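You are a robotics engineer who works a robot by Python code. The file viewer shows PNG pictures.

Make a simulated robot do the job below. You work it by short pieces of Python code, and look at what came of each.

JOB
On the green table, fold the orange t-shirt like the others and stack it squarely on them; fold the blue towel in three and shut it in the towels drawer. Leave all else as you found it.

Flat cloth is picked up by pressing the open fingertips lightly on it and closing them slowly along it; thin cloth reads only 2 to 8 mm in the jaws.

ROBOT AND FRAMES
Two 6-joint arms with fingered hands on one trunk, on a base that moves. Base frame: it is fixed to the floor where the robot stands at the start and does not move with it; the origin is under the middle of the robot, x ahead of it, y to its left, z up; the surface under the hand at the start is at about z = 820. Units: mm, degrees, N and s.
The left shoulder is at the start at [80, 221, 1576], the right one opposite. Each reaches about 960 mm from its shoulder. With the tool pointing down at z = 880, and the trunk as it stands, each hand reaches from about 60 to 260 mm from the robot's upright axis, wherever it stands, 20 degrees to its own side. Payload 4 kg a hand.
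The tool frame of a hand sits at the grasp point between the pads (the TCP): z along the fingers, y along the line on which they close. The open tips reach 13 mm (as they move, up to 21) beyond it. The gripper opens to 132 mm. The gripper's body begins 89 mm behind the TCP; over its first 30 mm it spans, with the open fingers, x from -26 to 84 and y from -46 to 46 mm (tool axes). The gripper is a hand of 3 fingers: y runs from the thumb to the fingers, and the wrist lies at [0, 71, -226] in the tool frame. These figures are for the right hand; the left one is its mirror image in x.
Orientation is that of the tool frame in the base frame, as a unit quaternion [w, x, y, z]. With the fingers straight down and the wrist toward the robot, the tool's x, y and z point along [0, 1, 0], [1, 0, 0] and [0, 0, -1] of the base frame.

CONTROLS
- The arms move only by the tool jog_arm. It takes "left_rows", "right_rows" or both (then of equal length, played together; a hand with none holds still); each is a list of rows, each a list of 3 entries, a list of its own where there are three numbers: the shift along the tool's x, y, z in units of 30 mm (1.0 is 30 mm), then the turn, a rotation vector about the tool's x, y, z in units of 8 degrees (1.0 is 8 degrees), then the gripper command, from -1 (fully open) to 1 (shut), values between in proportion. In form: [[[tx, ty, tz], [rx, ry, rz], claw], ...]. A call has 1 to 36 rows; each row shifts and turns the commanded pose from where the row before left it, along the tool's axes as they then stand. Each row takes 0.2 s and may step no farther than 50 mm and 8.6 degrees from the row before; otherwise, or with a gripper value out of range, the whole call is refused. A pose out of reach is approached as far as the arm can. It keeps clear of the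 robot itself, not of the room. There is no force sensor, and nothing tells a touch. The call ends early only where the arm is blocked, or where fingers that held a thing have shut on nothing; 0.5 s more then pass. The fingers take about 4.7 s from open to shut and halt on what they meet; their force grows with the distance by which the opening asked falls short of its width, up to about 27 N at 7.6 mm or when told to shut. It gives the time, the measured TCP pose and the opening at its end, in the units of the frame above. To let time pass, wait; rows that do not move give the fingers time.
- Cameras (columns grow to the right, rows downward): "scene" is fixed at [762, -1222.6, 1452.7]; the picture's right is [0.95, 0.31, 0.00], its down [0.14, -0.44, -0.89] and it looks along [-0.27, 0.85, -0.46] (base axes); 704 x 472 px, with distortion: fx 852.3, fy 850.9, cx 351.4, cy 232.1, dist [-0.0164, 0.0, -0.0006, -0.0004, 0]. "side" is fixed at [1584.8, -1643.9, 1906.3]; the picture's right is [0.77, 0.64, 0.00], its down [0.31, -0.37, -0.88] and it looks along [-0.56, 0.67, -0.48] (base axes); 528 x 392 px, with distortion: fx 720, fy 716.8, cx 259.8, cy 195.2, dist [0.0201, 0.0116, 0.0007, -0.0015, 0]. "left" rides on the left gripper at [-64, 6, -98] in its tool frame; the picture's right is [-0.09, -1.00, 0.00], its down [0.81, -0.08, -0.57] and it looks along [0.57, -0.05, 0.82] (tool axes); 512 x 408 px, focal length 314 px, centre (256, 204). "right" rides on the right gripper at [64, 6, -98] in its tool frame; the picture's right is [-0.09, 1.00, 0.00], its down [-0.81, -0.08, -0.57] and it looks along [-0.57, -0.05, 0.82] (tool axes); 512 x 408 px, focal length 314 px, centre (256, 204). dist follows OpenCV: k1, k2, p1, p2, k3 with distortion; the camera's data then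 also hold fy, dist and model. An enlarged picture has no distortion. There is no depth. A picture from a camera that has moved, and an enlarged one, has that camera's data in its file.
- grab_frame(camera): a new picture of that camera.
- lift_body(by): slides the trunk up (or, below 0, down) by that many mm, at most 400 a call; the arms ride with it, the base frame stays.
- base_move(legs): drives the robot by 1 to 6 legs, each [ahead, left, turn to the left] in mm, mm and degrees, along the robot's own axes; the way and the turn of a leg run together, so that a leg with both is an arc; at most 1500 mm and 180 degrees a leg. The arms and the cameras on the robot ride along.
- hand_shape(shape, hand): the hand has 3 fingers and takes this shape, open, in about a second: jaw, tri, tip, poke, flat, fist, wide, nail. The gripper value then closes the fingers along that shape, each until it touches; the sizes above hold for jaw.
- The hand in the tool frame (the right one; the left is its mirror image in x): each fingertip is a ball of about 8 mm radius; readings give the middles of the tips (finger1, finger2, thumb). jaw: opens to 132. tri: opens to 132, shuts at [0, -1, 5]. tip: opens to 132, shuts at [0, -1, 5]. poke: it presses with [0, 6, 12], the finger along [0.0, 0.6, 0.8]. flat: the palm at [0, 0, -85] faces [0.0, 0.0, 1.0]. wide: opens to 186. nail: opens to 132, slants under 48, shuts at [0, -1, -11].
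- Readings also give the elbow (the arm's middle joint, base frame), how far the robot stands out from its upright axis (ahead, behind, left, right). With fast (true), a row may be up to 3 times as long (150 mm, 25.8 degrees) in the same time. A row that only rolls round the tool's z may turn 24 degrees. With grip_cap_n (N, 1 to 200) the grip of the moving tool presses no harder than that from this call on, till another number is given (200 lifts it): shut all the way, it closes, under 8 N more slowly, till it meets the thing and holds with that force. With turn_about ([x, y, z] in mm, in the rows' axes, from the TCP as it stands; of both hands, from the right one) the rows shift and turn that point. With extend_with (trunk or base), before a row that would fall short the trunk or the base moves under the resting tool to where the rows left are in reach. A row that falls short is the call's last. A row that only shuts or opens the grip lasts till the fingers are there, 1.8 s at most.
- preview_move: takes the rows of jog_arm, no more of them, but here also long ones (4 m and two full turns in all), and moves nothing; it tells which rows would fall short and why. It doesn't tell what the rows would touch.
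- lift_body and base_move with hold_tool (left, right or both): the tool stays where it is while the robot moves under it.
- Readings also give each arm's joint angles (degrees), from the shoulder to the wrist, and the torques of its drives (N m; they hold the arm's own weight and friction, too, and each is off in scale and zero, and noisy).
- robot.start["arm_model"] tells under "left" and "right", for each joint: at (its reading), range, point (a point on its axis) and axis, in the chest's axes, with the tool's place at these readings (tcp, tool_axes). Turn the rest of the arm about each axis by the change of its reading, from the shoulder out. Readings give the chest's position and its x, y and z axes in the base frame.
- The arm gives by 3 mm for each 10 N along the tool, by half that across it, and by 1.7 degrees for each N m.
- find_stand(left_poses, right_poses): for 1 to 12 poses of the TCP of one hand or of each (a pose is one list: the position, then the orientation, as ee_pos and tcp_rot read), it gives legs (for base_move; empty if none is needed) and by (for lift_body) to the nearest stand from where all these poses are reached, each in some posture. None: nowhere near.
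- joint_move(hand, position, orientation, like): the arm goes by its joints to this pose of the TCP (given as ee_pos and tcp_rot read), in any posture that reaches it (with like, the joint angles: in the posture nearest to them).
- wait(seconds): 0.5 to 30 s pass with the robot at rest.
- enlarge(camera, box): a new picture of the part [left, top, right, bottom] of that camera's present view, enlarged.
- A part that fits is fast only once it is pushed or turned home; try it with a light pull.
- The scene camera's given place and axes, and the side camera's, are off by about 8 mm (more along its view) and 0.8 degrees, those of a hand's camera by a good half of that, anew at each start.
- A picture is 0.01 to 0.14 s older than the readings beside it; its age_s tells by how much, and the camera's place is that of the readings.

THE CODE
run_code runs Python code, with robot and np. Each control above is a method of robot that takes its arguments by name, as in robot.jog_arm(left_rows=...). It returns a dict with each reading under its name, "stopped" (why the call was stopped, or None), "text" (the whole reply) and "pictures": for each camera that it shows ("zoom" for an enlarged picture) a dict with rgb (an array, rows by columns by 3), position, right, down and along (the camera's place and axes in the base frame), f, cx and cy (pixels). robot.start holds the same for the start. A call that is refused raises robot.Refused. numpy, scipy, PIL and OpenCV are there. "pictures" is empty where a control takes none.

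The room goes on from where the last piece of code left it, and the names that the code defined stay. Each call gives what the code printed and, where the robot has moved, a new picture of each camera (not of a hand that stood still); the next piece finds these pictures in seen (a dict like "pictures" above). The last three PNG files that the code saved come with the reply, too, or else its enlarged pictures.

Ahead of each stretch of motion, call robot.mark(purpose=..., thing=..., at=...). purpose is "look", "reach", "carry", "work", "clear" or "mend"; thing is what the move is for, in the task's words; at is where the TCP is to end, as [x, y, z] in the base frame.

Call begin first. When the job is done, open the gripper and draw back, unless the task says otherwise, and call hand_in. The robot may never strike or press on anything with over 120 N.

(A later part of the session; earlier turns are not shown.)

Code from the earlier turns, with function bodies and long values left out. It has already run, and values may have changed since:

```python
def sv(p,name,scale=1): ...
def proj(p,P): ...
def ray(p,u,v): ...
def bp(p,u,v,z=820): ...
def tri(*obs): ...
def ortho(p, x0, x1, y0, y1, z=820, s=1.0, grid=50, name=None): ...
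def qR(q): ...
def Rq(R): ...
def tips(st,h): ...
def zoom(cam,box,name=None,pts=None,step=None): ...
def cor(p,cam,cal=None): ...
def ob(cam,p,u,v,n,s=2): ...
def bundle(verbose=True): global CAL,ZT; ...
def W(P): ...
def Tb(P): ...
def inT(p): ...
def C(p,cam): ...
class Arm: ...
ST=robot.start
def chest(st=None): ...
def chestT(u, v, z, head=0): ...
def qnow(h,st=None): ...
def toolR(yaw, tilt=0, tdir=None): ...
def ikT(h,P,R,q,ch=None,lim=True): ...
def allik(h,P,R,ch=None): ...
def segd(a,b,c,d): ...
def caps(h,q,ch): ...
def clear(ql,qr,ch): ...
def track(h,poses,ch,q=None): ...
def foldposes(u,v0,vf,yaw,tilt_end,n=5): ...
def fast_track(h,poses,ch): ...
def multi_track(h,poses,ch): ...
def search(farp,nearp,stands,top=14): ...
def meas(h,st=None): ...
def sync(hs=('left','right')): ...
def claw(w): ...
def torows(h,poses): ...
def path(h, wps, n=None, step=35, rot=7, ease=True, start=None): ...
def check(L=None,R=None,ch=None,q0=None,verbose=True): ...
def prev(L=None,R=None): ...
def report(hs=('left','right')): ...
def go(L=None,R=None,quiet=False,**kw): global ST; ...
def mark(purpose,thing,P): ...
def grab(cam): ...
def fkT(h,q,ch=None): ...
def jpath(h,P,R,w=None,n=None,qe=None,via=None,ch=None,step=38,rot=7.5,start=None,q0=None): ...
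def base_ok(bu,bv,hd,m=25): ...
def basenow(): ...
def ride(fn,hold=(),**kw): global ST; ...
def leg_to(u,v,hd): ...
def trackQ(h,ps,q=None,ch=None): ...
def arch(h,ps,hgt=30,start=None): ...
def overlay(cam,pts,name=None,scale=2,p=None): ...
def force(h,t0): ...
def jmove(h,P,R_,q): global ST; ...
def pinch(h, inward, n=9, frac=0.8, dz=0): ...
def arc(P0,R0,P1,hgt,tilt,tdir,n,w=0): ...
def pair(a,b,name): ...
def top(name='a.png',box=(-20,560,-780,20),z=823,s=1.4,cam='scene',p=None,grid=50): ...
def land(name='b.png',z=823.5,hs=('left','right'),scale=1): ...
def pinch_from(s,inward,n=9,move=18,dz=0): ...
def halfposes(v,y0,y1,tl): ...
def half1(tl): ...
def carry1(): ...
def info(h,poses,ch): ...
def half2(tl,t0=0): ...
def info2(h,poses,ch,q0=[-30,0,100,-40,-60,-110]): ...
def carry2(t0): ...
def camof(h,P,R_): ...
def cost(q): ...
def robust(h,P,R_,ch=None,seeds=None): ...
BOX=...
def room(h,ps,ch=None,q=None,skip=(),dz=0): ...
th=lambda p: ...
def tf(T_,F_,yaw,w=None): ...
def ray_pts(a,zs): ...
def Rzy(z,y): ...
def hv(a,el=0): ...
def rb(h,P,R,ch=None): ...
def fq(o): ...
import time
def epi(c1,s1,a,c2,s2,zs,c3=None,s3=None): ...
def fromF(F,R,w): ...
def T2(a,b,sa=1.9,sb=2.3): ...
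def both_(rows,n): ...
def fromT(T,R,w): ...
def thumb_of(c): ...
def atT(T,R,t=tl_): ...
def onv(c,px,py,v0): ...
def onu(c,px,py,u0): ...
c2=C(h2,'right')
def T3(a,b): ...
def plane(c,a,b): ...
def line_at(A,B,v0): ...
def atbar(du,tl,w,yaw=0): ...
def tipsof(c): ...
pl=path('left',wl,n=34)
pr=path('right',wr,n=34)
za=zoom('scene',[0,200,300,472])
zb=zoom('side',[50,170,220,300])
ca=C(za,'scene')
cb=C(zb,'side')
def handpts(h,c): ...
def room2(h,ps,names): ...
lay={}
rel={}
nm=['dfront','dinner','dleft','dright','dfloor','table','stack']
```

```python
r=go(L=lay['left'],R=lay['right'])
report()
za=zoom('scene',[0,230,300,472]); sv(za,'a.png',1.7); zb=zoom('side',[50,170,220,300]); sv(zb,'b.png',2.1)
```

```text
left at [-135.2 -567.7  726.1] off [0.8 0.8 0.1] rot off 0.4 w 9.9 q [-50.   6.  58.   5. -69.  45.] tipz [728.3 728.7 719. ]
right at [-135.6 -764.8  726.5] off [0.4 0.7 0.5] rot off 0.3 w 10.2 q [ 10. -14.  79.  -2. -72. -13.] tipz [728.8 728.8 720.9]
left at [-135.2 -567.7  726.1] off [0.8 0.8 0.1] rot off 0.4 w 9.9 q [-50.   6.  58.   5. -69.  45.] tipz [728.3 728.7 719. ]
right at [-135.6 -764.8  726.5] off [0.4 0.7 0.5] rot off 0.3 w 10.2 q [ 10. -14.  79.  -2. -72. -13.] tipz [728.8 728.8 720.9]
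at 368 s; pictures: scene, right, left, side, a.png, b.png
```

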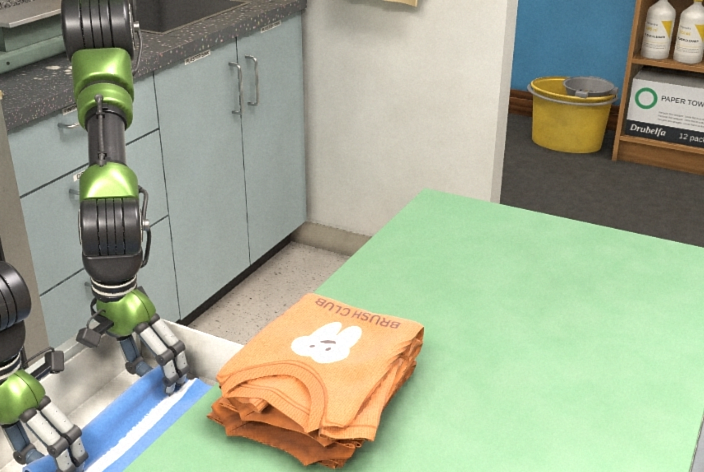

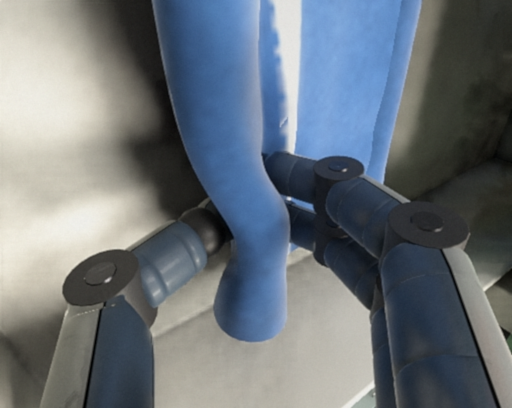

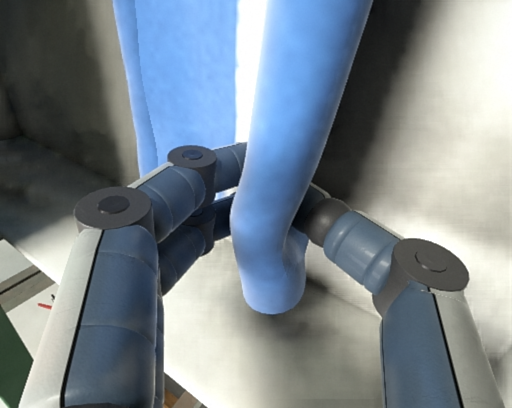

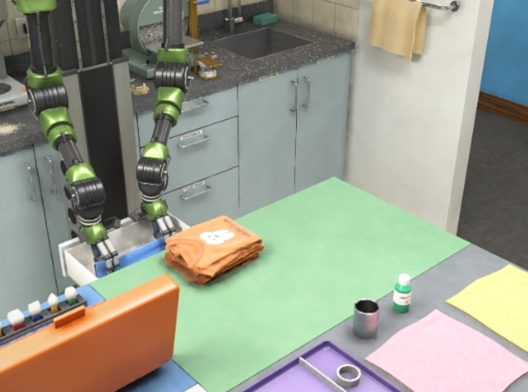

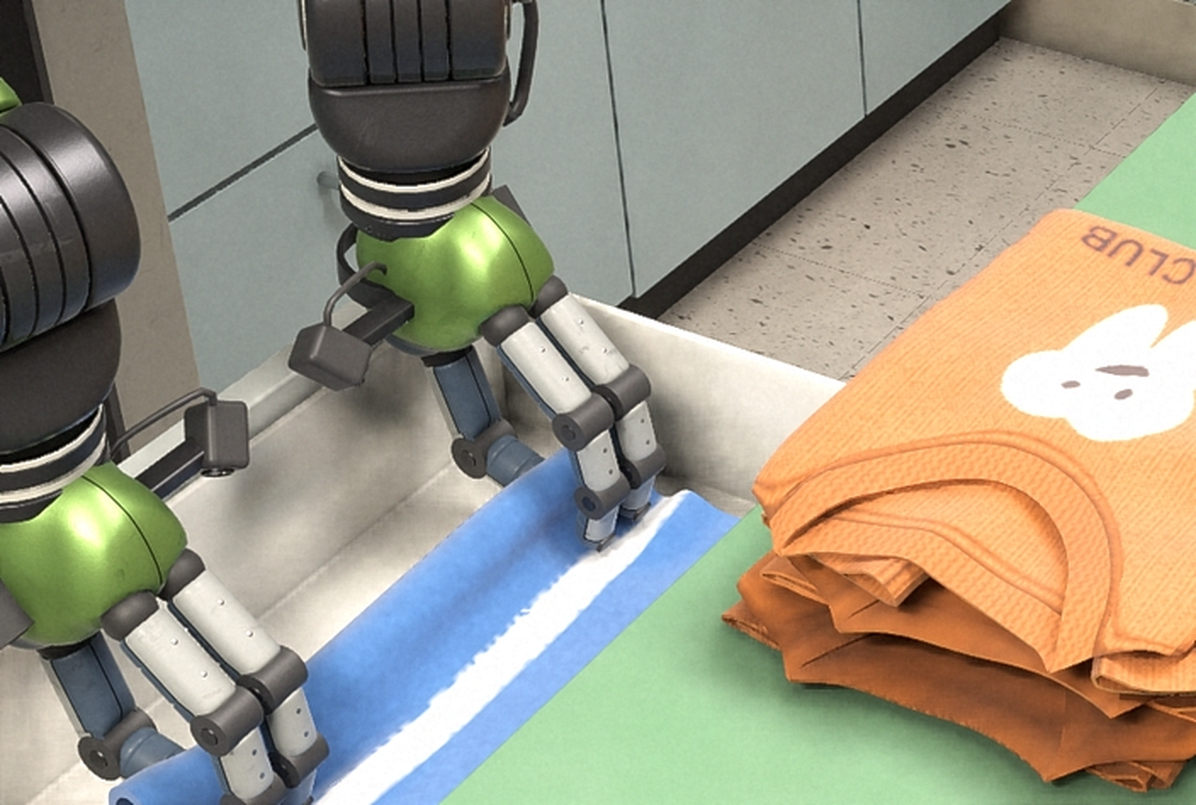

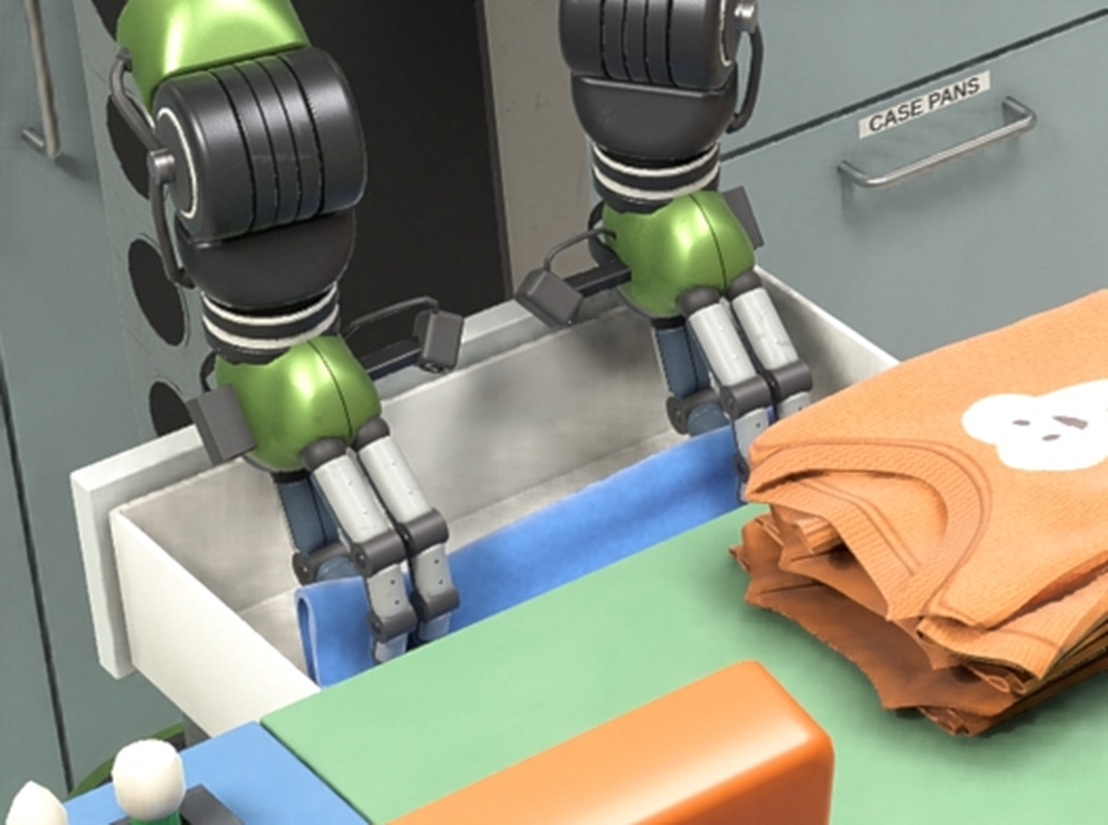

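```python
mark('clear','blue towel',rel['left'][-1][0])
r=go(L=rel['left'],R=rel['right'])
report()
za=zoom('scene',[0,230,300,472]); sv(za,'a.png',1.7)
zl=grab('left'); zr=grab('right'); sv(zl,'b.png',1.6); sv(zr,'c.png',1.6)
```

```text
left at [-170.4 -568.4  850.8] off [0.2 1.2 0.2] rot off 0.1 w 46.7 q [-51.  -2.  91.   9. -97.  49.] tipz [860.9 860.5 831.5]
right at [-170.5 -763.5  850.7] off [0.1 0.9 0.1] rot off 0.2 w 46.7 q [ 10. -22. 109.  -3. -98. -14.] tipz [861.1 861.2 831.1]
left at [-170.4 -568.4  850.8] off [0.2 1.2 0.2] rot off 0.1 w 46.7 q [-51.  -2.  91.   9. -97.  49.] tipz [860.9 860.5 831.5]
right at [-170.5 -763.5  850.7] off [0.1 0.9 0.1] rot off 0.2 w 46.7 q [ 10. -22. 109.  -3. -98. -14.] tipz [861.1 861.2 831.1]
at 372 s; pictures: scene, right, left, side, a.png, b.png, c.png
```

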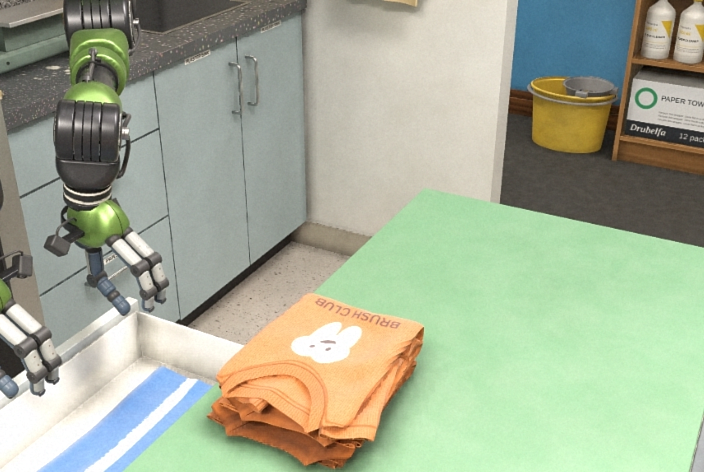

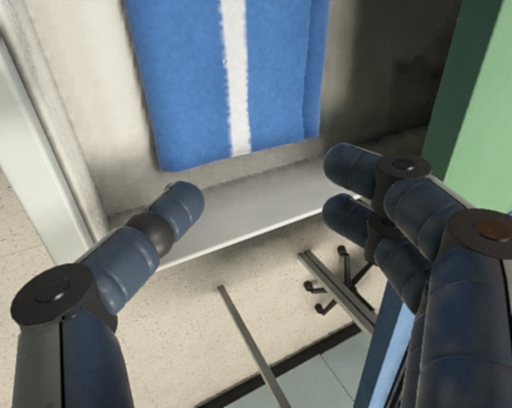

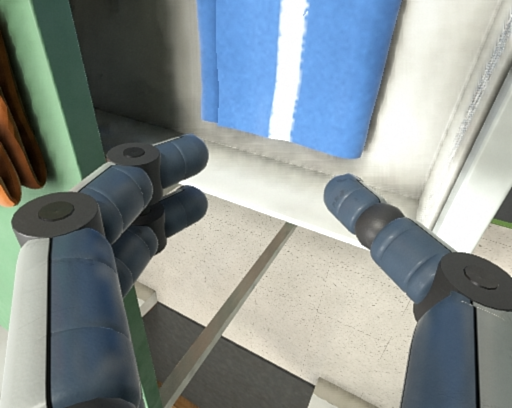

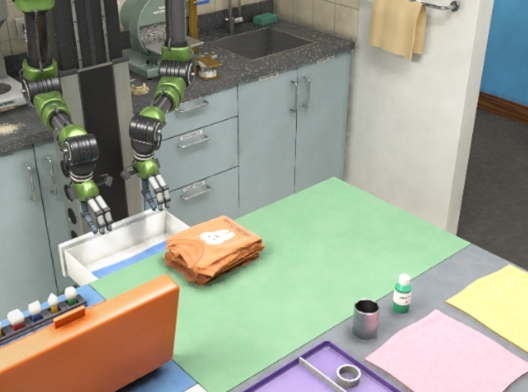

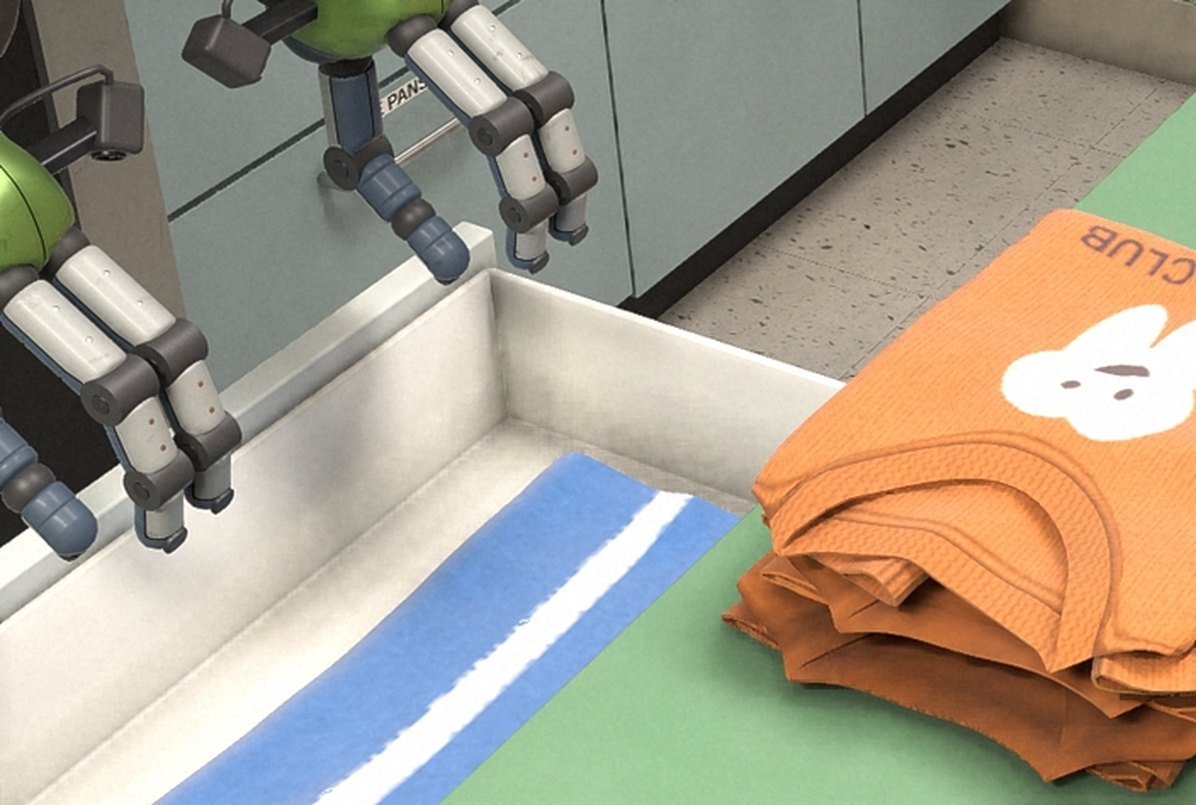

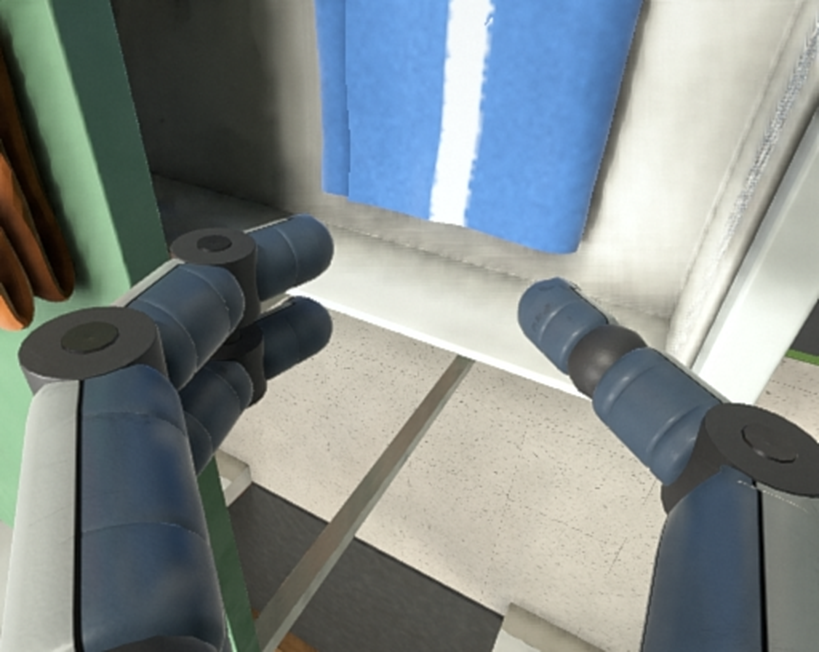

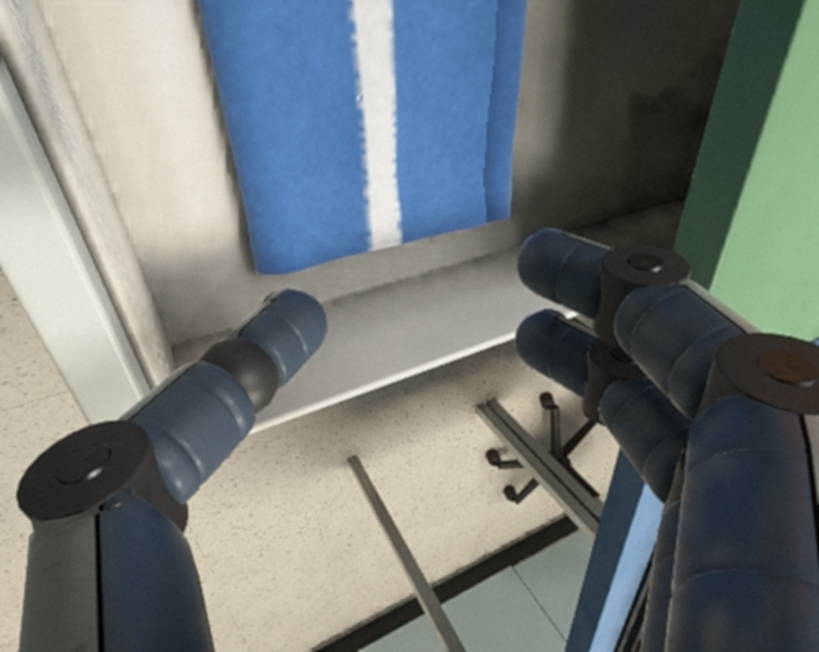

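```python
n=20
pl=path('left',[(np.array([-180,-480,885.]),toolR(-3,32),48),(np.array([-150,-320,900.]),toolR(-3,35),48)],n=12); pl=pl+[pl[-1]]*(n-12)
vD=-668
pr=path('right',[(np.array([-245,-725,850.]),toolR(3,29),44),(np.array([-315,-682,828.]),toolR(2,32),40),(np.array([-333,vD,770.]),toolR(0,38),38),(np.array([-328,vD,733.]),toolR(0,46),38),(np.array([-306,vD,727.]),toolR(0,50),38)],n=n)
push=path('right',[(np.array([-160,vD,727.]),toolR(0,60),38),(np.array([-28,vD,727.]),toolR(0,68),38)],n=16,start=pr[-1])
check(pl+[pl[-1]]*16,pr+push)
print(room2('right',pr,['dfront','dbar','dright']),room2('right',push,['table']))
prev(pl+[pl[-1]]*16,pr+push)
```

```text
left n 36 err 0.1 margin 15 max dq [6. 3. 5. 1. 1. 6.] end [ -9. -24. 117.   1. -98.   6.]
right n 36 err 0.1 margin 17 max dq [12.  3.  5.  4.  5. 12.] end [-13.  -5.  55. -15. -23.  26.]
clear 27 at row 0
{'dfront': (7, 19), 'dbar': (3, 18), 'dright': (83, 0)} {'table': (36, 15)}
every row is in reach
left fingertips at the last pose, as now bent (base frame): [[286.0, -187.0, 914.0], [292.0, -163.0, 914.0], [237.0, -163.0, 877.0]]
right fingertips at the last pose, as now bent (base frame): [[341.0, -524.0, 755.0], [337.0, -547.0, 755.0], [314.0, -531.0, 695.0]]
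at 372 s; pictures: scene, side
```

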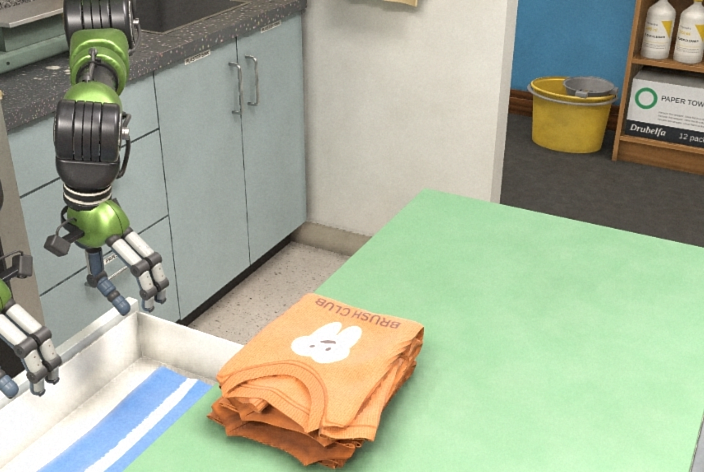

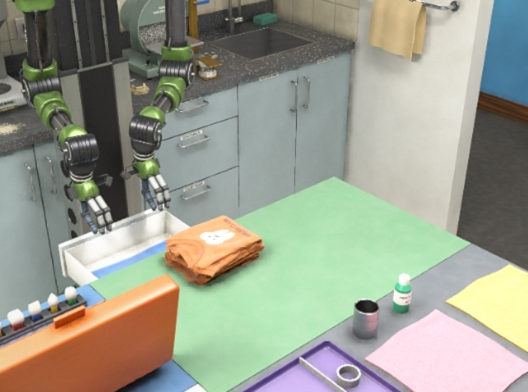

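```python
BOX['dbar']=([-308,-740,725],[-296,-612,737])
pr=path('right',[(np.array([-245,-725,850.]),toolR(3,29),44),(np.array([-315,-682,828.]),toolR(2,32),40),(np.array([-333,vD,774.]),toolR(0,38),38),(np.array([-329,vD,740.]),toolR(0,46),38),(np.array([-304,vD,733.]),toolR(0,50),38)],n=n)
push=path('right',[(np.array([-160,vD,733.]),toolR(0,60),38),(np.array([-27,vD,733.]),toolR(0,68),38)],n=17,start=pr[-1])
print(room2('right',pr,['dfront','dbar','dright']),room2('right',push,['table']))
mark('reach','towels drawer',pr[-1][0])
r=go(L=pl,R=pr)
if not ST['stopped']:
    mark('work','towels drawer',[-14,vD,733])
    r=go(R=push)
report(); print(ST['right_fingertips'],[np.round(Tb(t),1) for t in tips(ST,'right')],ST['right_joint torques'])
h3=grab('right'); sv(h3,'a.png',2); c3=C(h3,'right')
```

```text
{'dfront': (5, 19), 'dbar': (5, 18), 'dright': (83, 0)} {'table': (32, 16)}
left at [-149.3 -318.5  899.7] off [ 0.7  1.5 -0.3] rot off 0.2 w 46.7 q [ -8. -24. 117.   0. -98.   5.] tipz [913.3 913.  877.3]
right at [-303.6 -667.4  733.3] off [0.4 0.6 0.3] rot off 0.2 w 38.1 q [-77. -35.  87. -12. -50.  85.] tipz [751.6 751.9 709.8]
right at [ -26.8 -666.8  732.8] off [ 0.2  1.2 -0.2] rot off 0.2 w 37.4 q [-13.  -6.  57. -15. -24.  26.] tipz [757.5 756.9 705.8]
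left at [-149.  -318.4  899.3] off [ 1.   1.6 -0.7] rot off 0.2 w 46.7 q [ -9. -24. 117.   0. -98.   5.] tipz [912.9 912.6 876.9]
right at [ -26.8 -666.8  732.8] off [ 0.2  1.2 -0.2] rot off 0.2 w 37.4 q [-13.  -6.  57. -15. -24.  26.] tipz [757.5 756.9 705.8]
[[12.8, 29.1, 6.1], [-12.4, 28.1, 5.3], [-0.3, -27.6, 3.8]] [array([ -10.3, -653.9,  757.5]), array([ -11.4, -679.1,  756.9]), array([ -33.6, -667.2,  705.8])] [0.71, 5.0, -0.48, 6.81, -0.14, 0.96, -0.05]
at 382 s; pictures: scene, right, left, side, a.png
```

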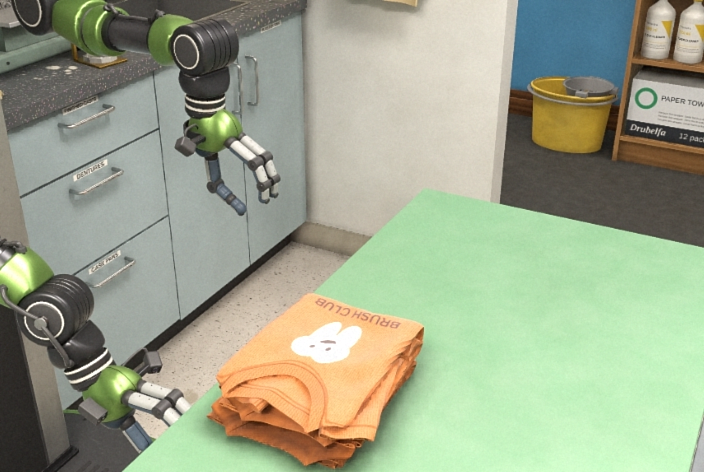

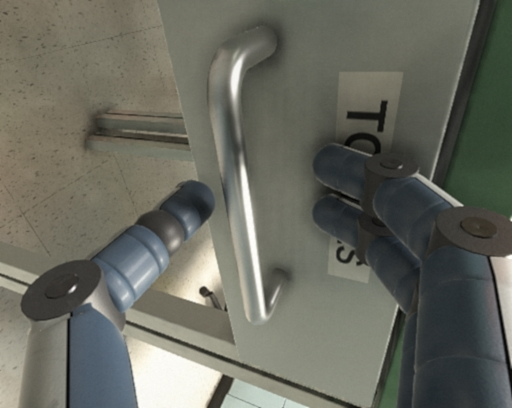

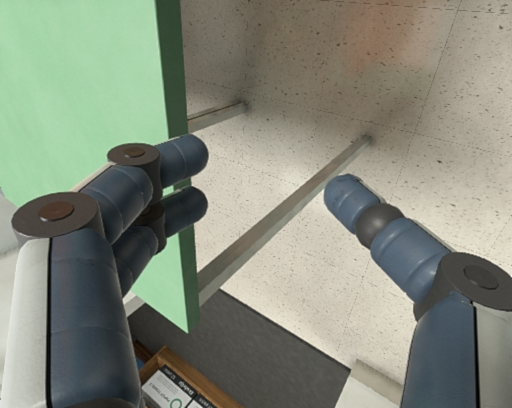

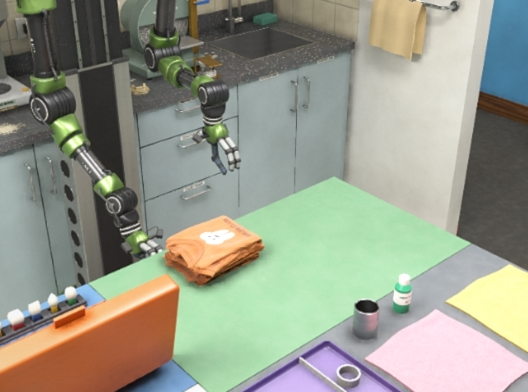

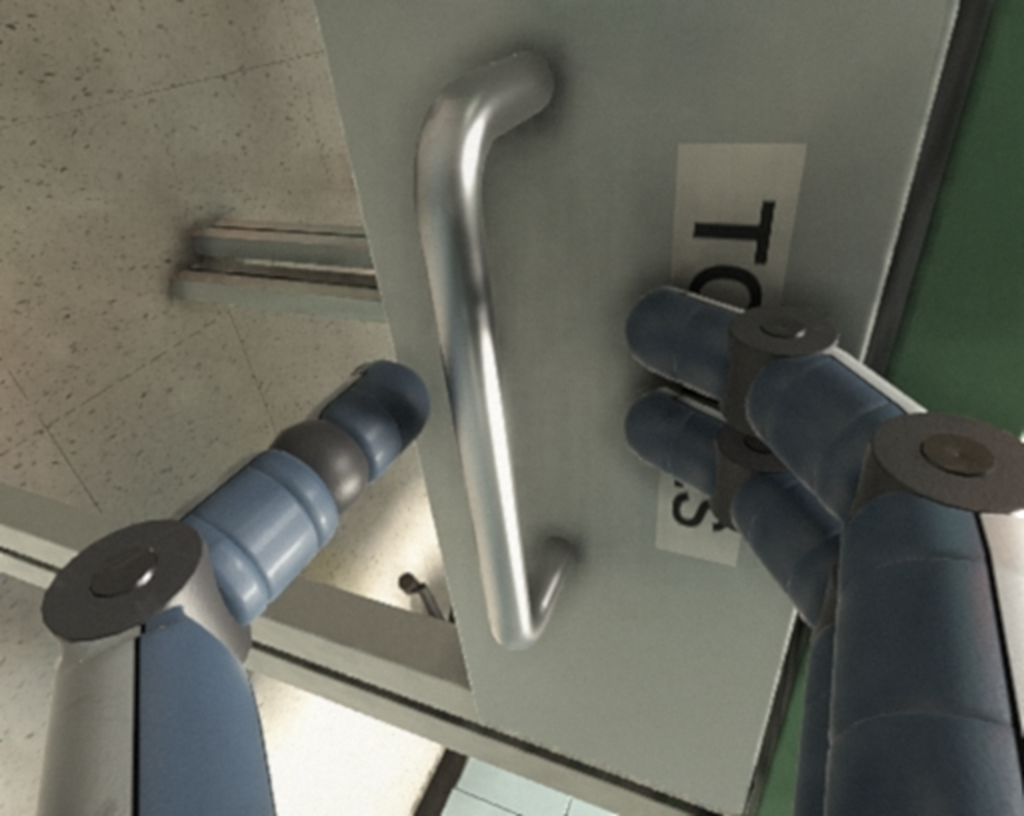

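```python
def front_u(c,pts):
    from scipy.optimize import minimize_scalar
    f=lambda u: sum(np.sum((np.array(proj(c,np.array([u,v_,z_]))).ravel()[:2]*2-np.array(px))**2) for (v_,z_),px in pts)
    o=minimize_scalar(f,bounds=(-30,30),method='bounded'); return round(o.x,1),round(np.sqrt(o.fun),1)
print('front now',front_u(c3,[((-623.9,776.8),(806,143)),((-623.8,756.7),(679,144))]))
print('front at first',front_u(c2,[((-623.9,776.8),(758,23)),((-623.8,756.7),(676,28))]))
p=path('right',[(np.array([-14.5,vD,733.]),toolR(0,68),38)],n=5)
r=go(R=p)
report(); print(ST['right_fingertips'],[np.round(Tb(t),1) for t in tips(ST,'right')],ST['right_joint torques'])
h4=grab('right'); sv(h4,'a.png',2); c4_=C(h4,'right')
```

```text
front now (np.float64(-4.6), np.float64(2.6))
front at first (np.float64(10.1), np.float64(0.6))
right at [ -13.7 -666.8  733.1] off [0.8 1.2 0.1] rot off 0.2 w 37.4 q [-13.  -4.  56. -14. -24.  24.] tipz [756.  756.4 706.1]
left at [-148.7 -318.4  899.2] off [ 1.3  1.6 -0.8] rot off 0.2 w 46.7 q [ -9. -24. 117.   0. -98.   5.] tipz [912.8 912.5 876.8]
right at [ -13.7 -666.8  733.1] off [0.8 1.2 0.1] rot off 0.2 w 37.4 q [-13.  -4.  56. -14. -24.  24.] tipz [756.  756.4 706.1]
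[[11.6, 26.7, 4.8], [-11.8, 27.0, 4.7], [-0.3, -27.6, 3.8]] [array([   0.7, -655.2,  756. ]), array([   0.8, -678.6,  756.4]), array([ -20.5, -667.2,  706.1])] [0.66, 3.28, -0.45, 6.44, 0.11, 0.53, -0.11]
at 383 s; pictures: scene, right, side, a.png
```

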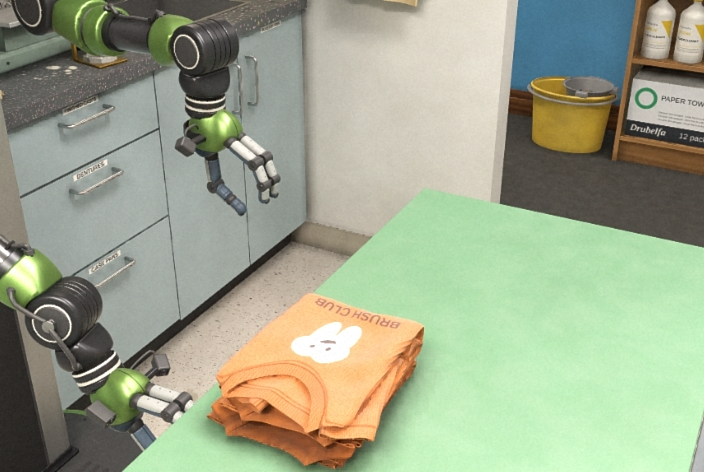

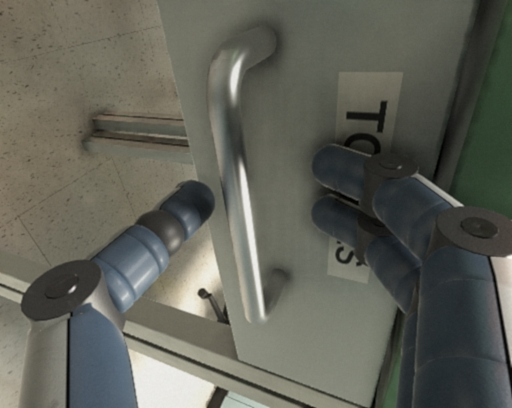

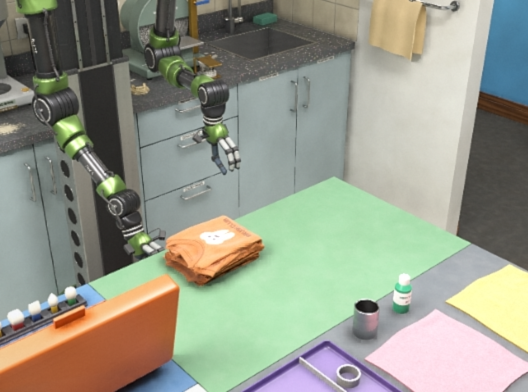

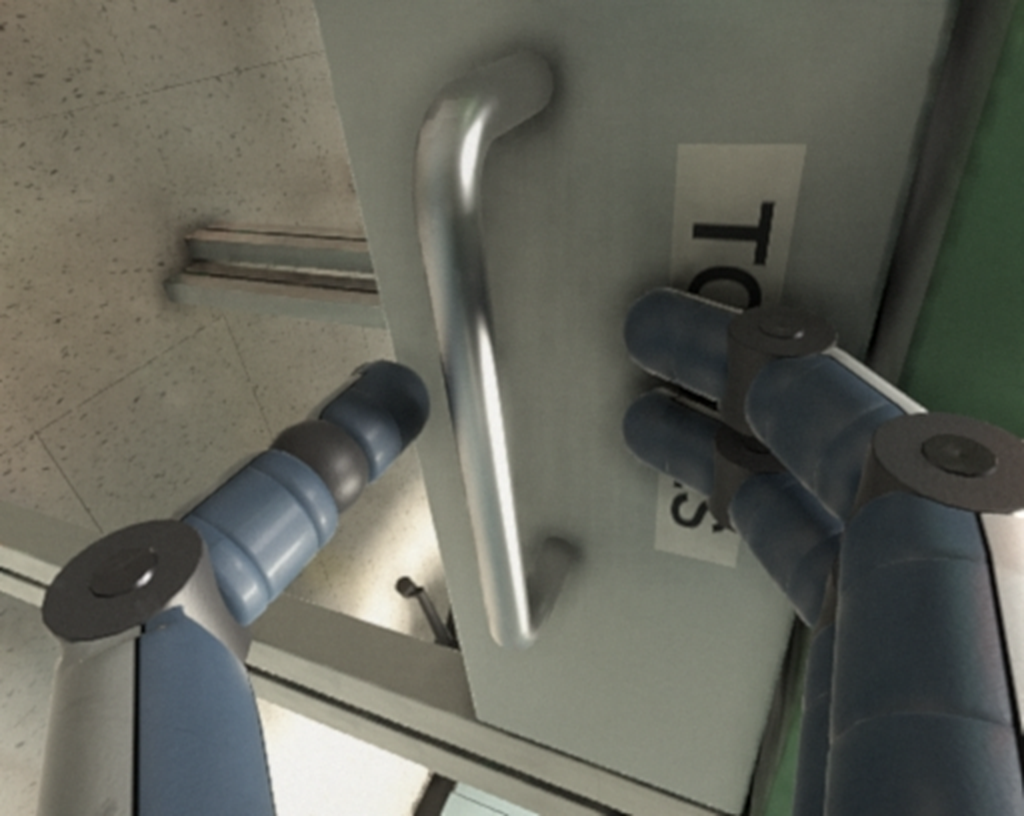

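```python
print('front now',front_u(c4_,[((-623.9,776.8),(805,144)),((-623.8,756.7),(678,145))]))
p=path('right',[(np.array([-10,vD,733.]),toolR(0,68),38)],n=2)
r=go(R=p)
report(); print(ST['right_fingertips'],[np.round(Tb(t),1) for t in tips(ST,'right')],ST['right_joint torques'])
h5=grab('right'); sv(h5,'a.png',2); c5_=C(h5,'right')
```

```text
front now (np.float64(8.1), np.float64(3.0))
right at [ -12.2 -667.1  733.3] off [-2.2  0.9  0.3] rot off 0.4 w 37.4 q [-12.  -4.  55. -14. -24.  24.] tipz [755.2 755.6 706.3]
left at [-149.6 -318.3  899.5] off [ 0.4  1.7 -0.5] rot off 0.3 w 46.7 q [ -9. -24. 117.   0. -98.   5.] tipz [913.1 912.7 877.1]
right at [ -12.2 -667.1  733.3] off [-2.2  0.9  0.3] rot off 0.4 w 37.4 q [-12.  -4.  55. -14. -24.  24.] tipz [755.2 755.6 706.3]
[[12.1, 25.8, 5.4], [-12.8, 26.0, 5.0], [-0.3, -27.6, 3.8]] [array([   2.4, -654.8,  755.2]), array([   2.3, -679.7,  755.6]), array([ -18.9, -667.5,  706.3])] [0.75, 7.15, -0.64, 7.06, -0.12, 0.93, 0.03]
at 384 s; pictures: scene, side, a.png
```

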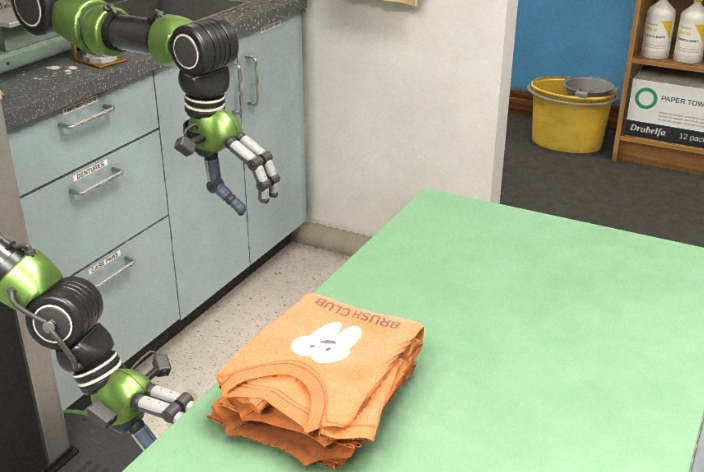

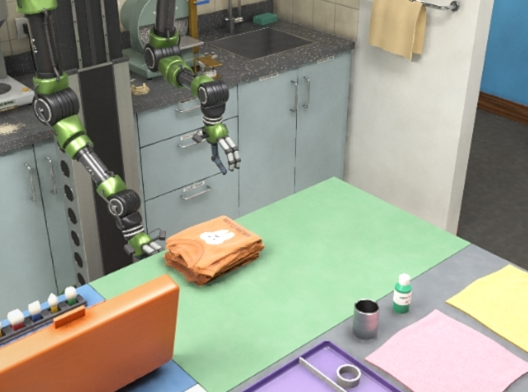

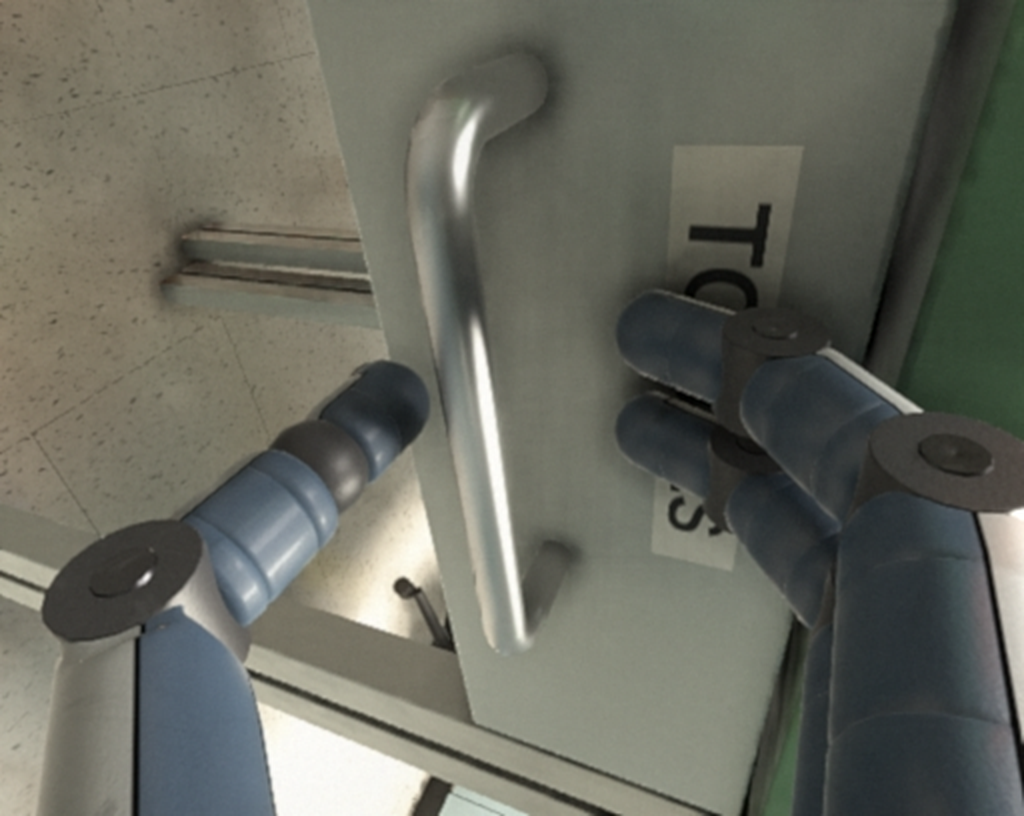

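```python
p=path('right',[(np.array([-70,-670,742.]),toolR(0,67),46),(np.array([-140,-680,790.]),toolR(0,60),60)],n=9)
check(None,p)
mark('clear','towels drawer',p[-1][0])
r=go(R=p)
report()
h6=grab('right'); sv(h6,'a.png',2); c6=C(h6,'right')
za=zoom('scene',[180,270,460,472]); sv(za,'b.png',1.6)
zb=zoom('side',[140,200,290,300]); sv(zb,'c.png',1.8)
```

```text
right n 9 err 0.2 margin 32 max dq [1. 3. 5. 2. 4. 1.] end [-16. -27.  90.  -7. -44.  20.]
clear 229 at row 0
right at [-139.8 -678.8  790.1] off [0.2 1.2 0.1] rot off 0.2 w 58.6 q [-17. -27.  90.  -8. -44.  21.] tipz [820.1 819.7 753.9]
left at [-149.3 -318.5  899.5] off [ 0.7  1.5 -0.5] rot off 0.2 w 46.7 q [ -9. -24. 117.   0. -98.   5.] tipz [913.1 912.8 877.1]
right at [-139.8 -678.8  790.1] off [0.2 1.2 0.1] rot off 0.2 w 58.6 q [-17. -27.  90.  -8. -44.  21.] tipz [820.1 819.7 753.9]
at 387 s; pictures: scene, right, side, a.png, b.png, c.png
```

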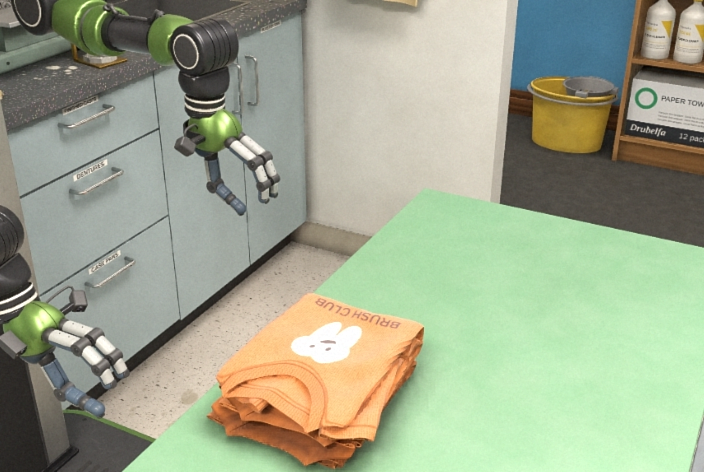

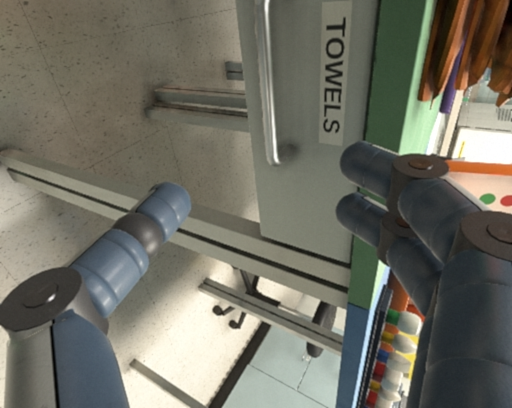

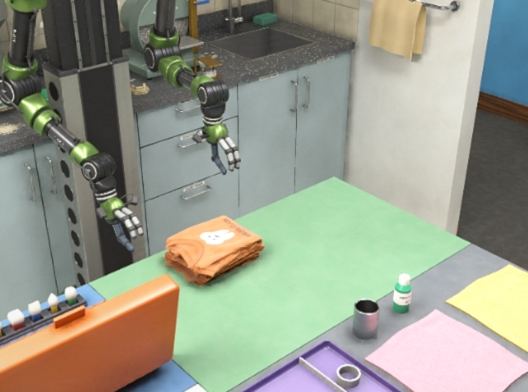

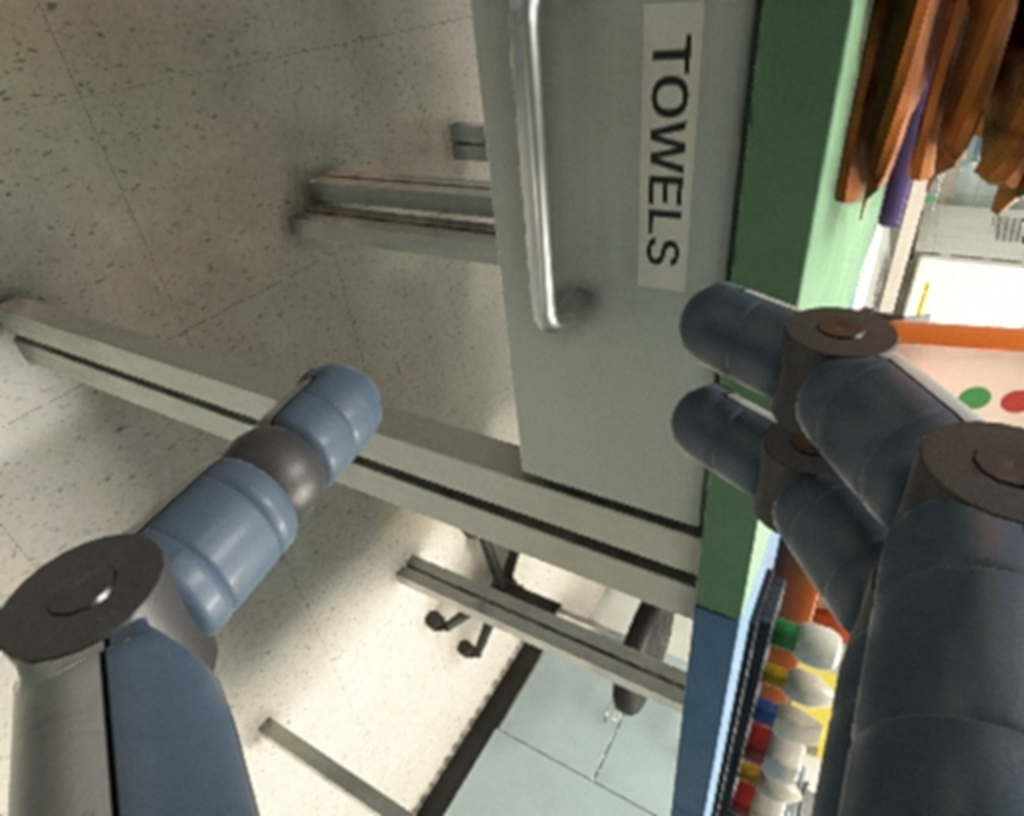

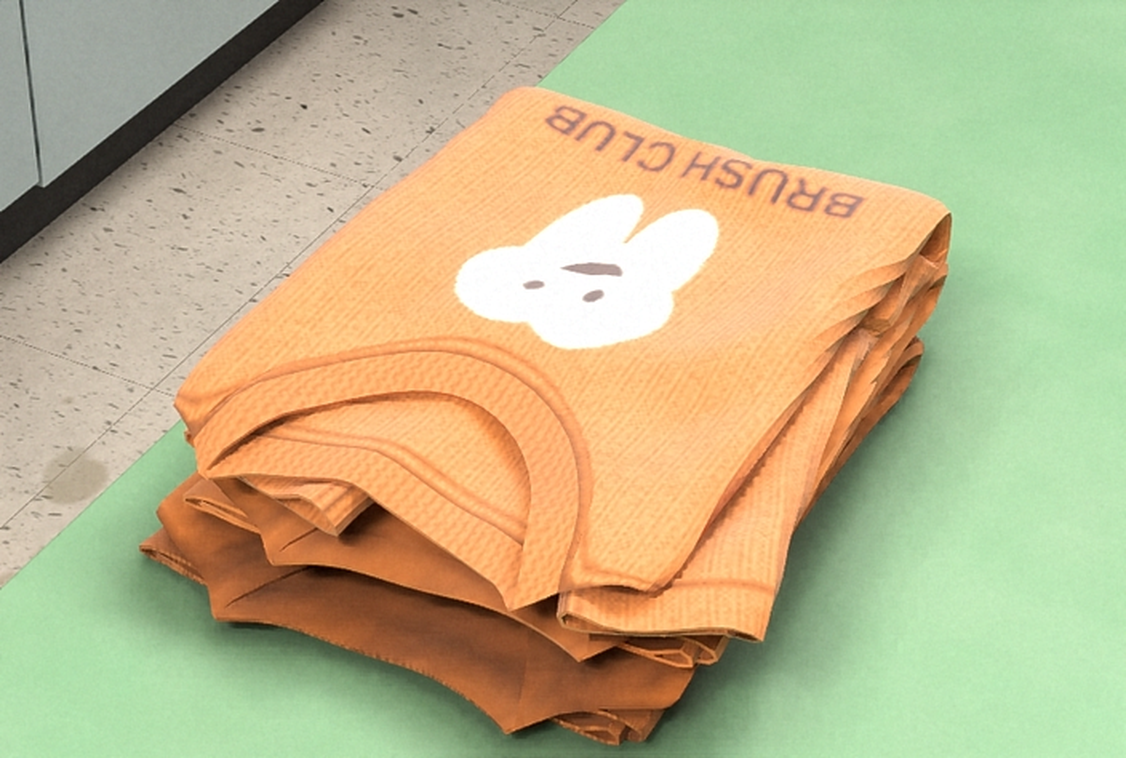

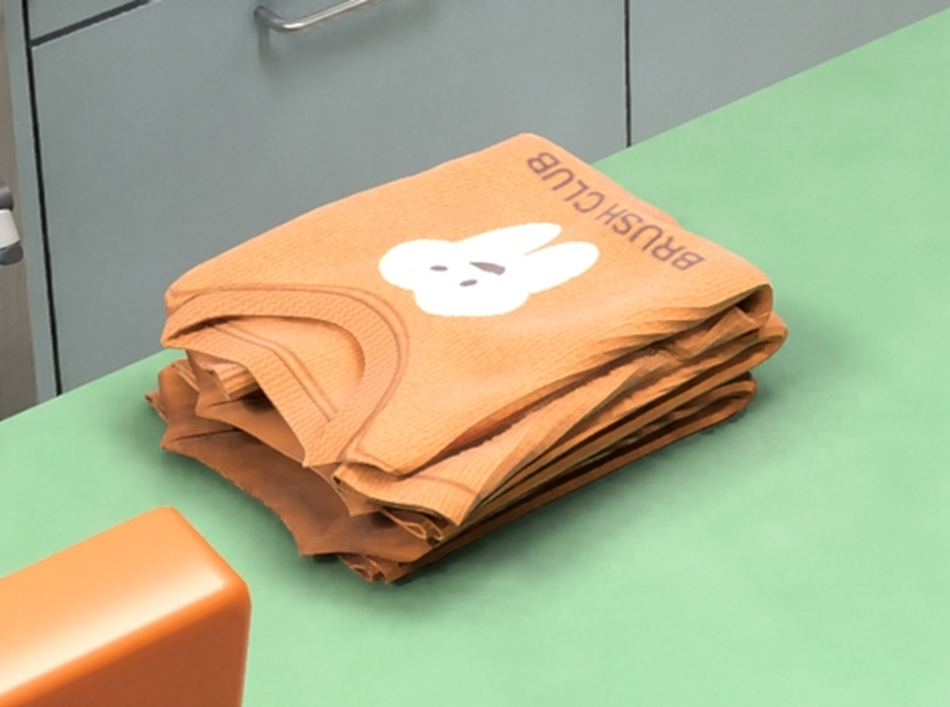

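```python
print('front now',front_u(c6,[((-623.9,776.8),(704,2)),((-623.8,756.7),(643,4)),((-851.6,687.6),(524,471))]))
from PIL import Image
s0=robot.start['pictures']['side']['rgb']; s1=grab('side')['rgb']
im=Image.fromarray(np.hstack([s0,s1]).astype(np.uint8)).resize((1372,510),Image.LANCZOS); im.save('a.png')
s0=robot.start['pictures']['scene']['rgb']; s1=grab('scene')['rgb']
im=Image.fromarray(np.hstack([s0,s1]).astype(np.uint8)).resize((1380,463),Image.LANCZOS); im.save('b.png')
```

```text
front now (np.float64(10.9), np.float64(3.0))
at 387 s; pictures: a.png, b.png
```

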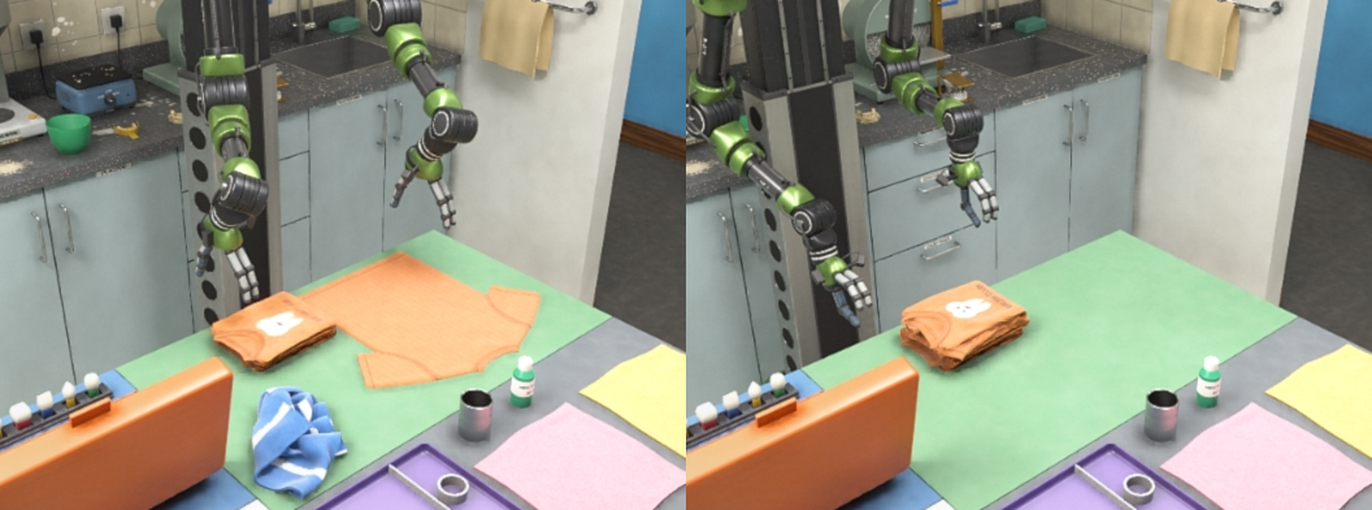

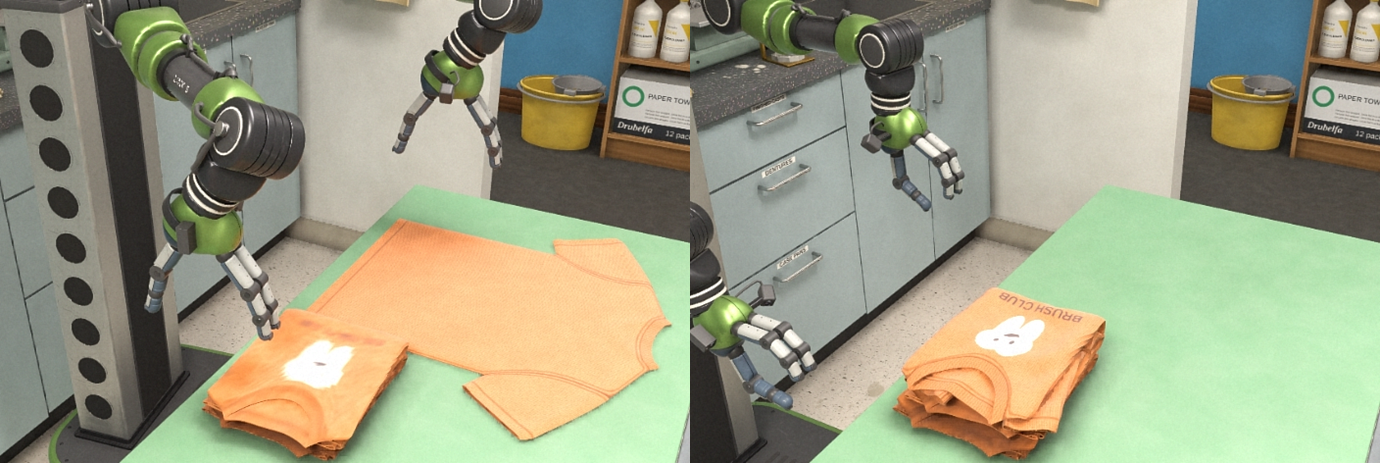

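Request:
hand_in()

```text
Handed in.
```

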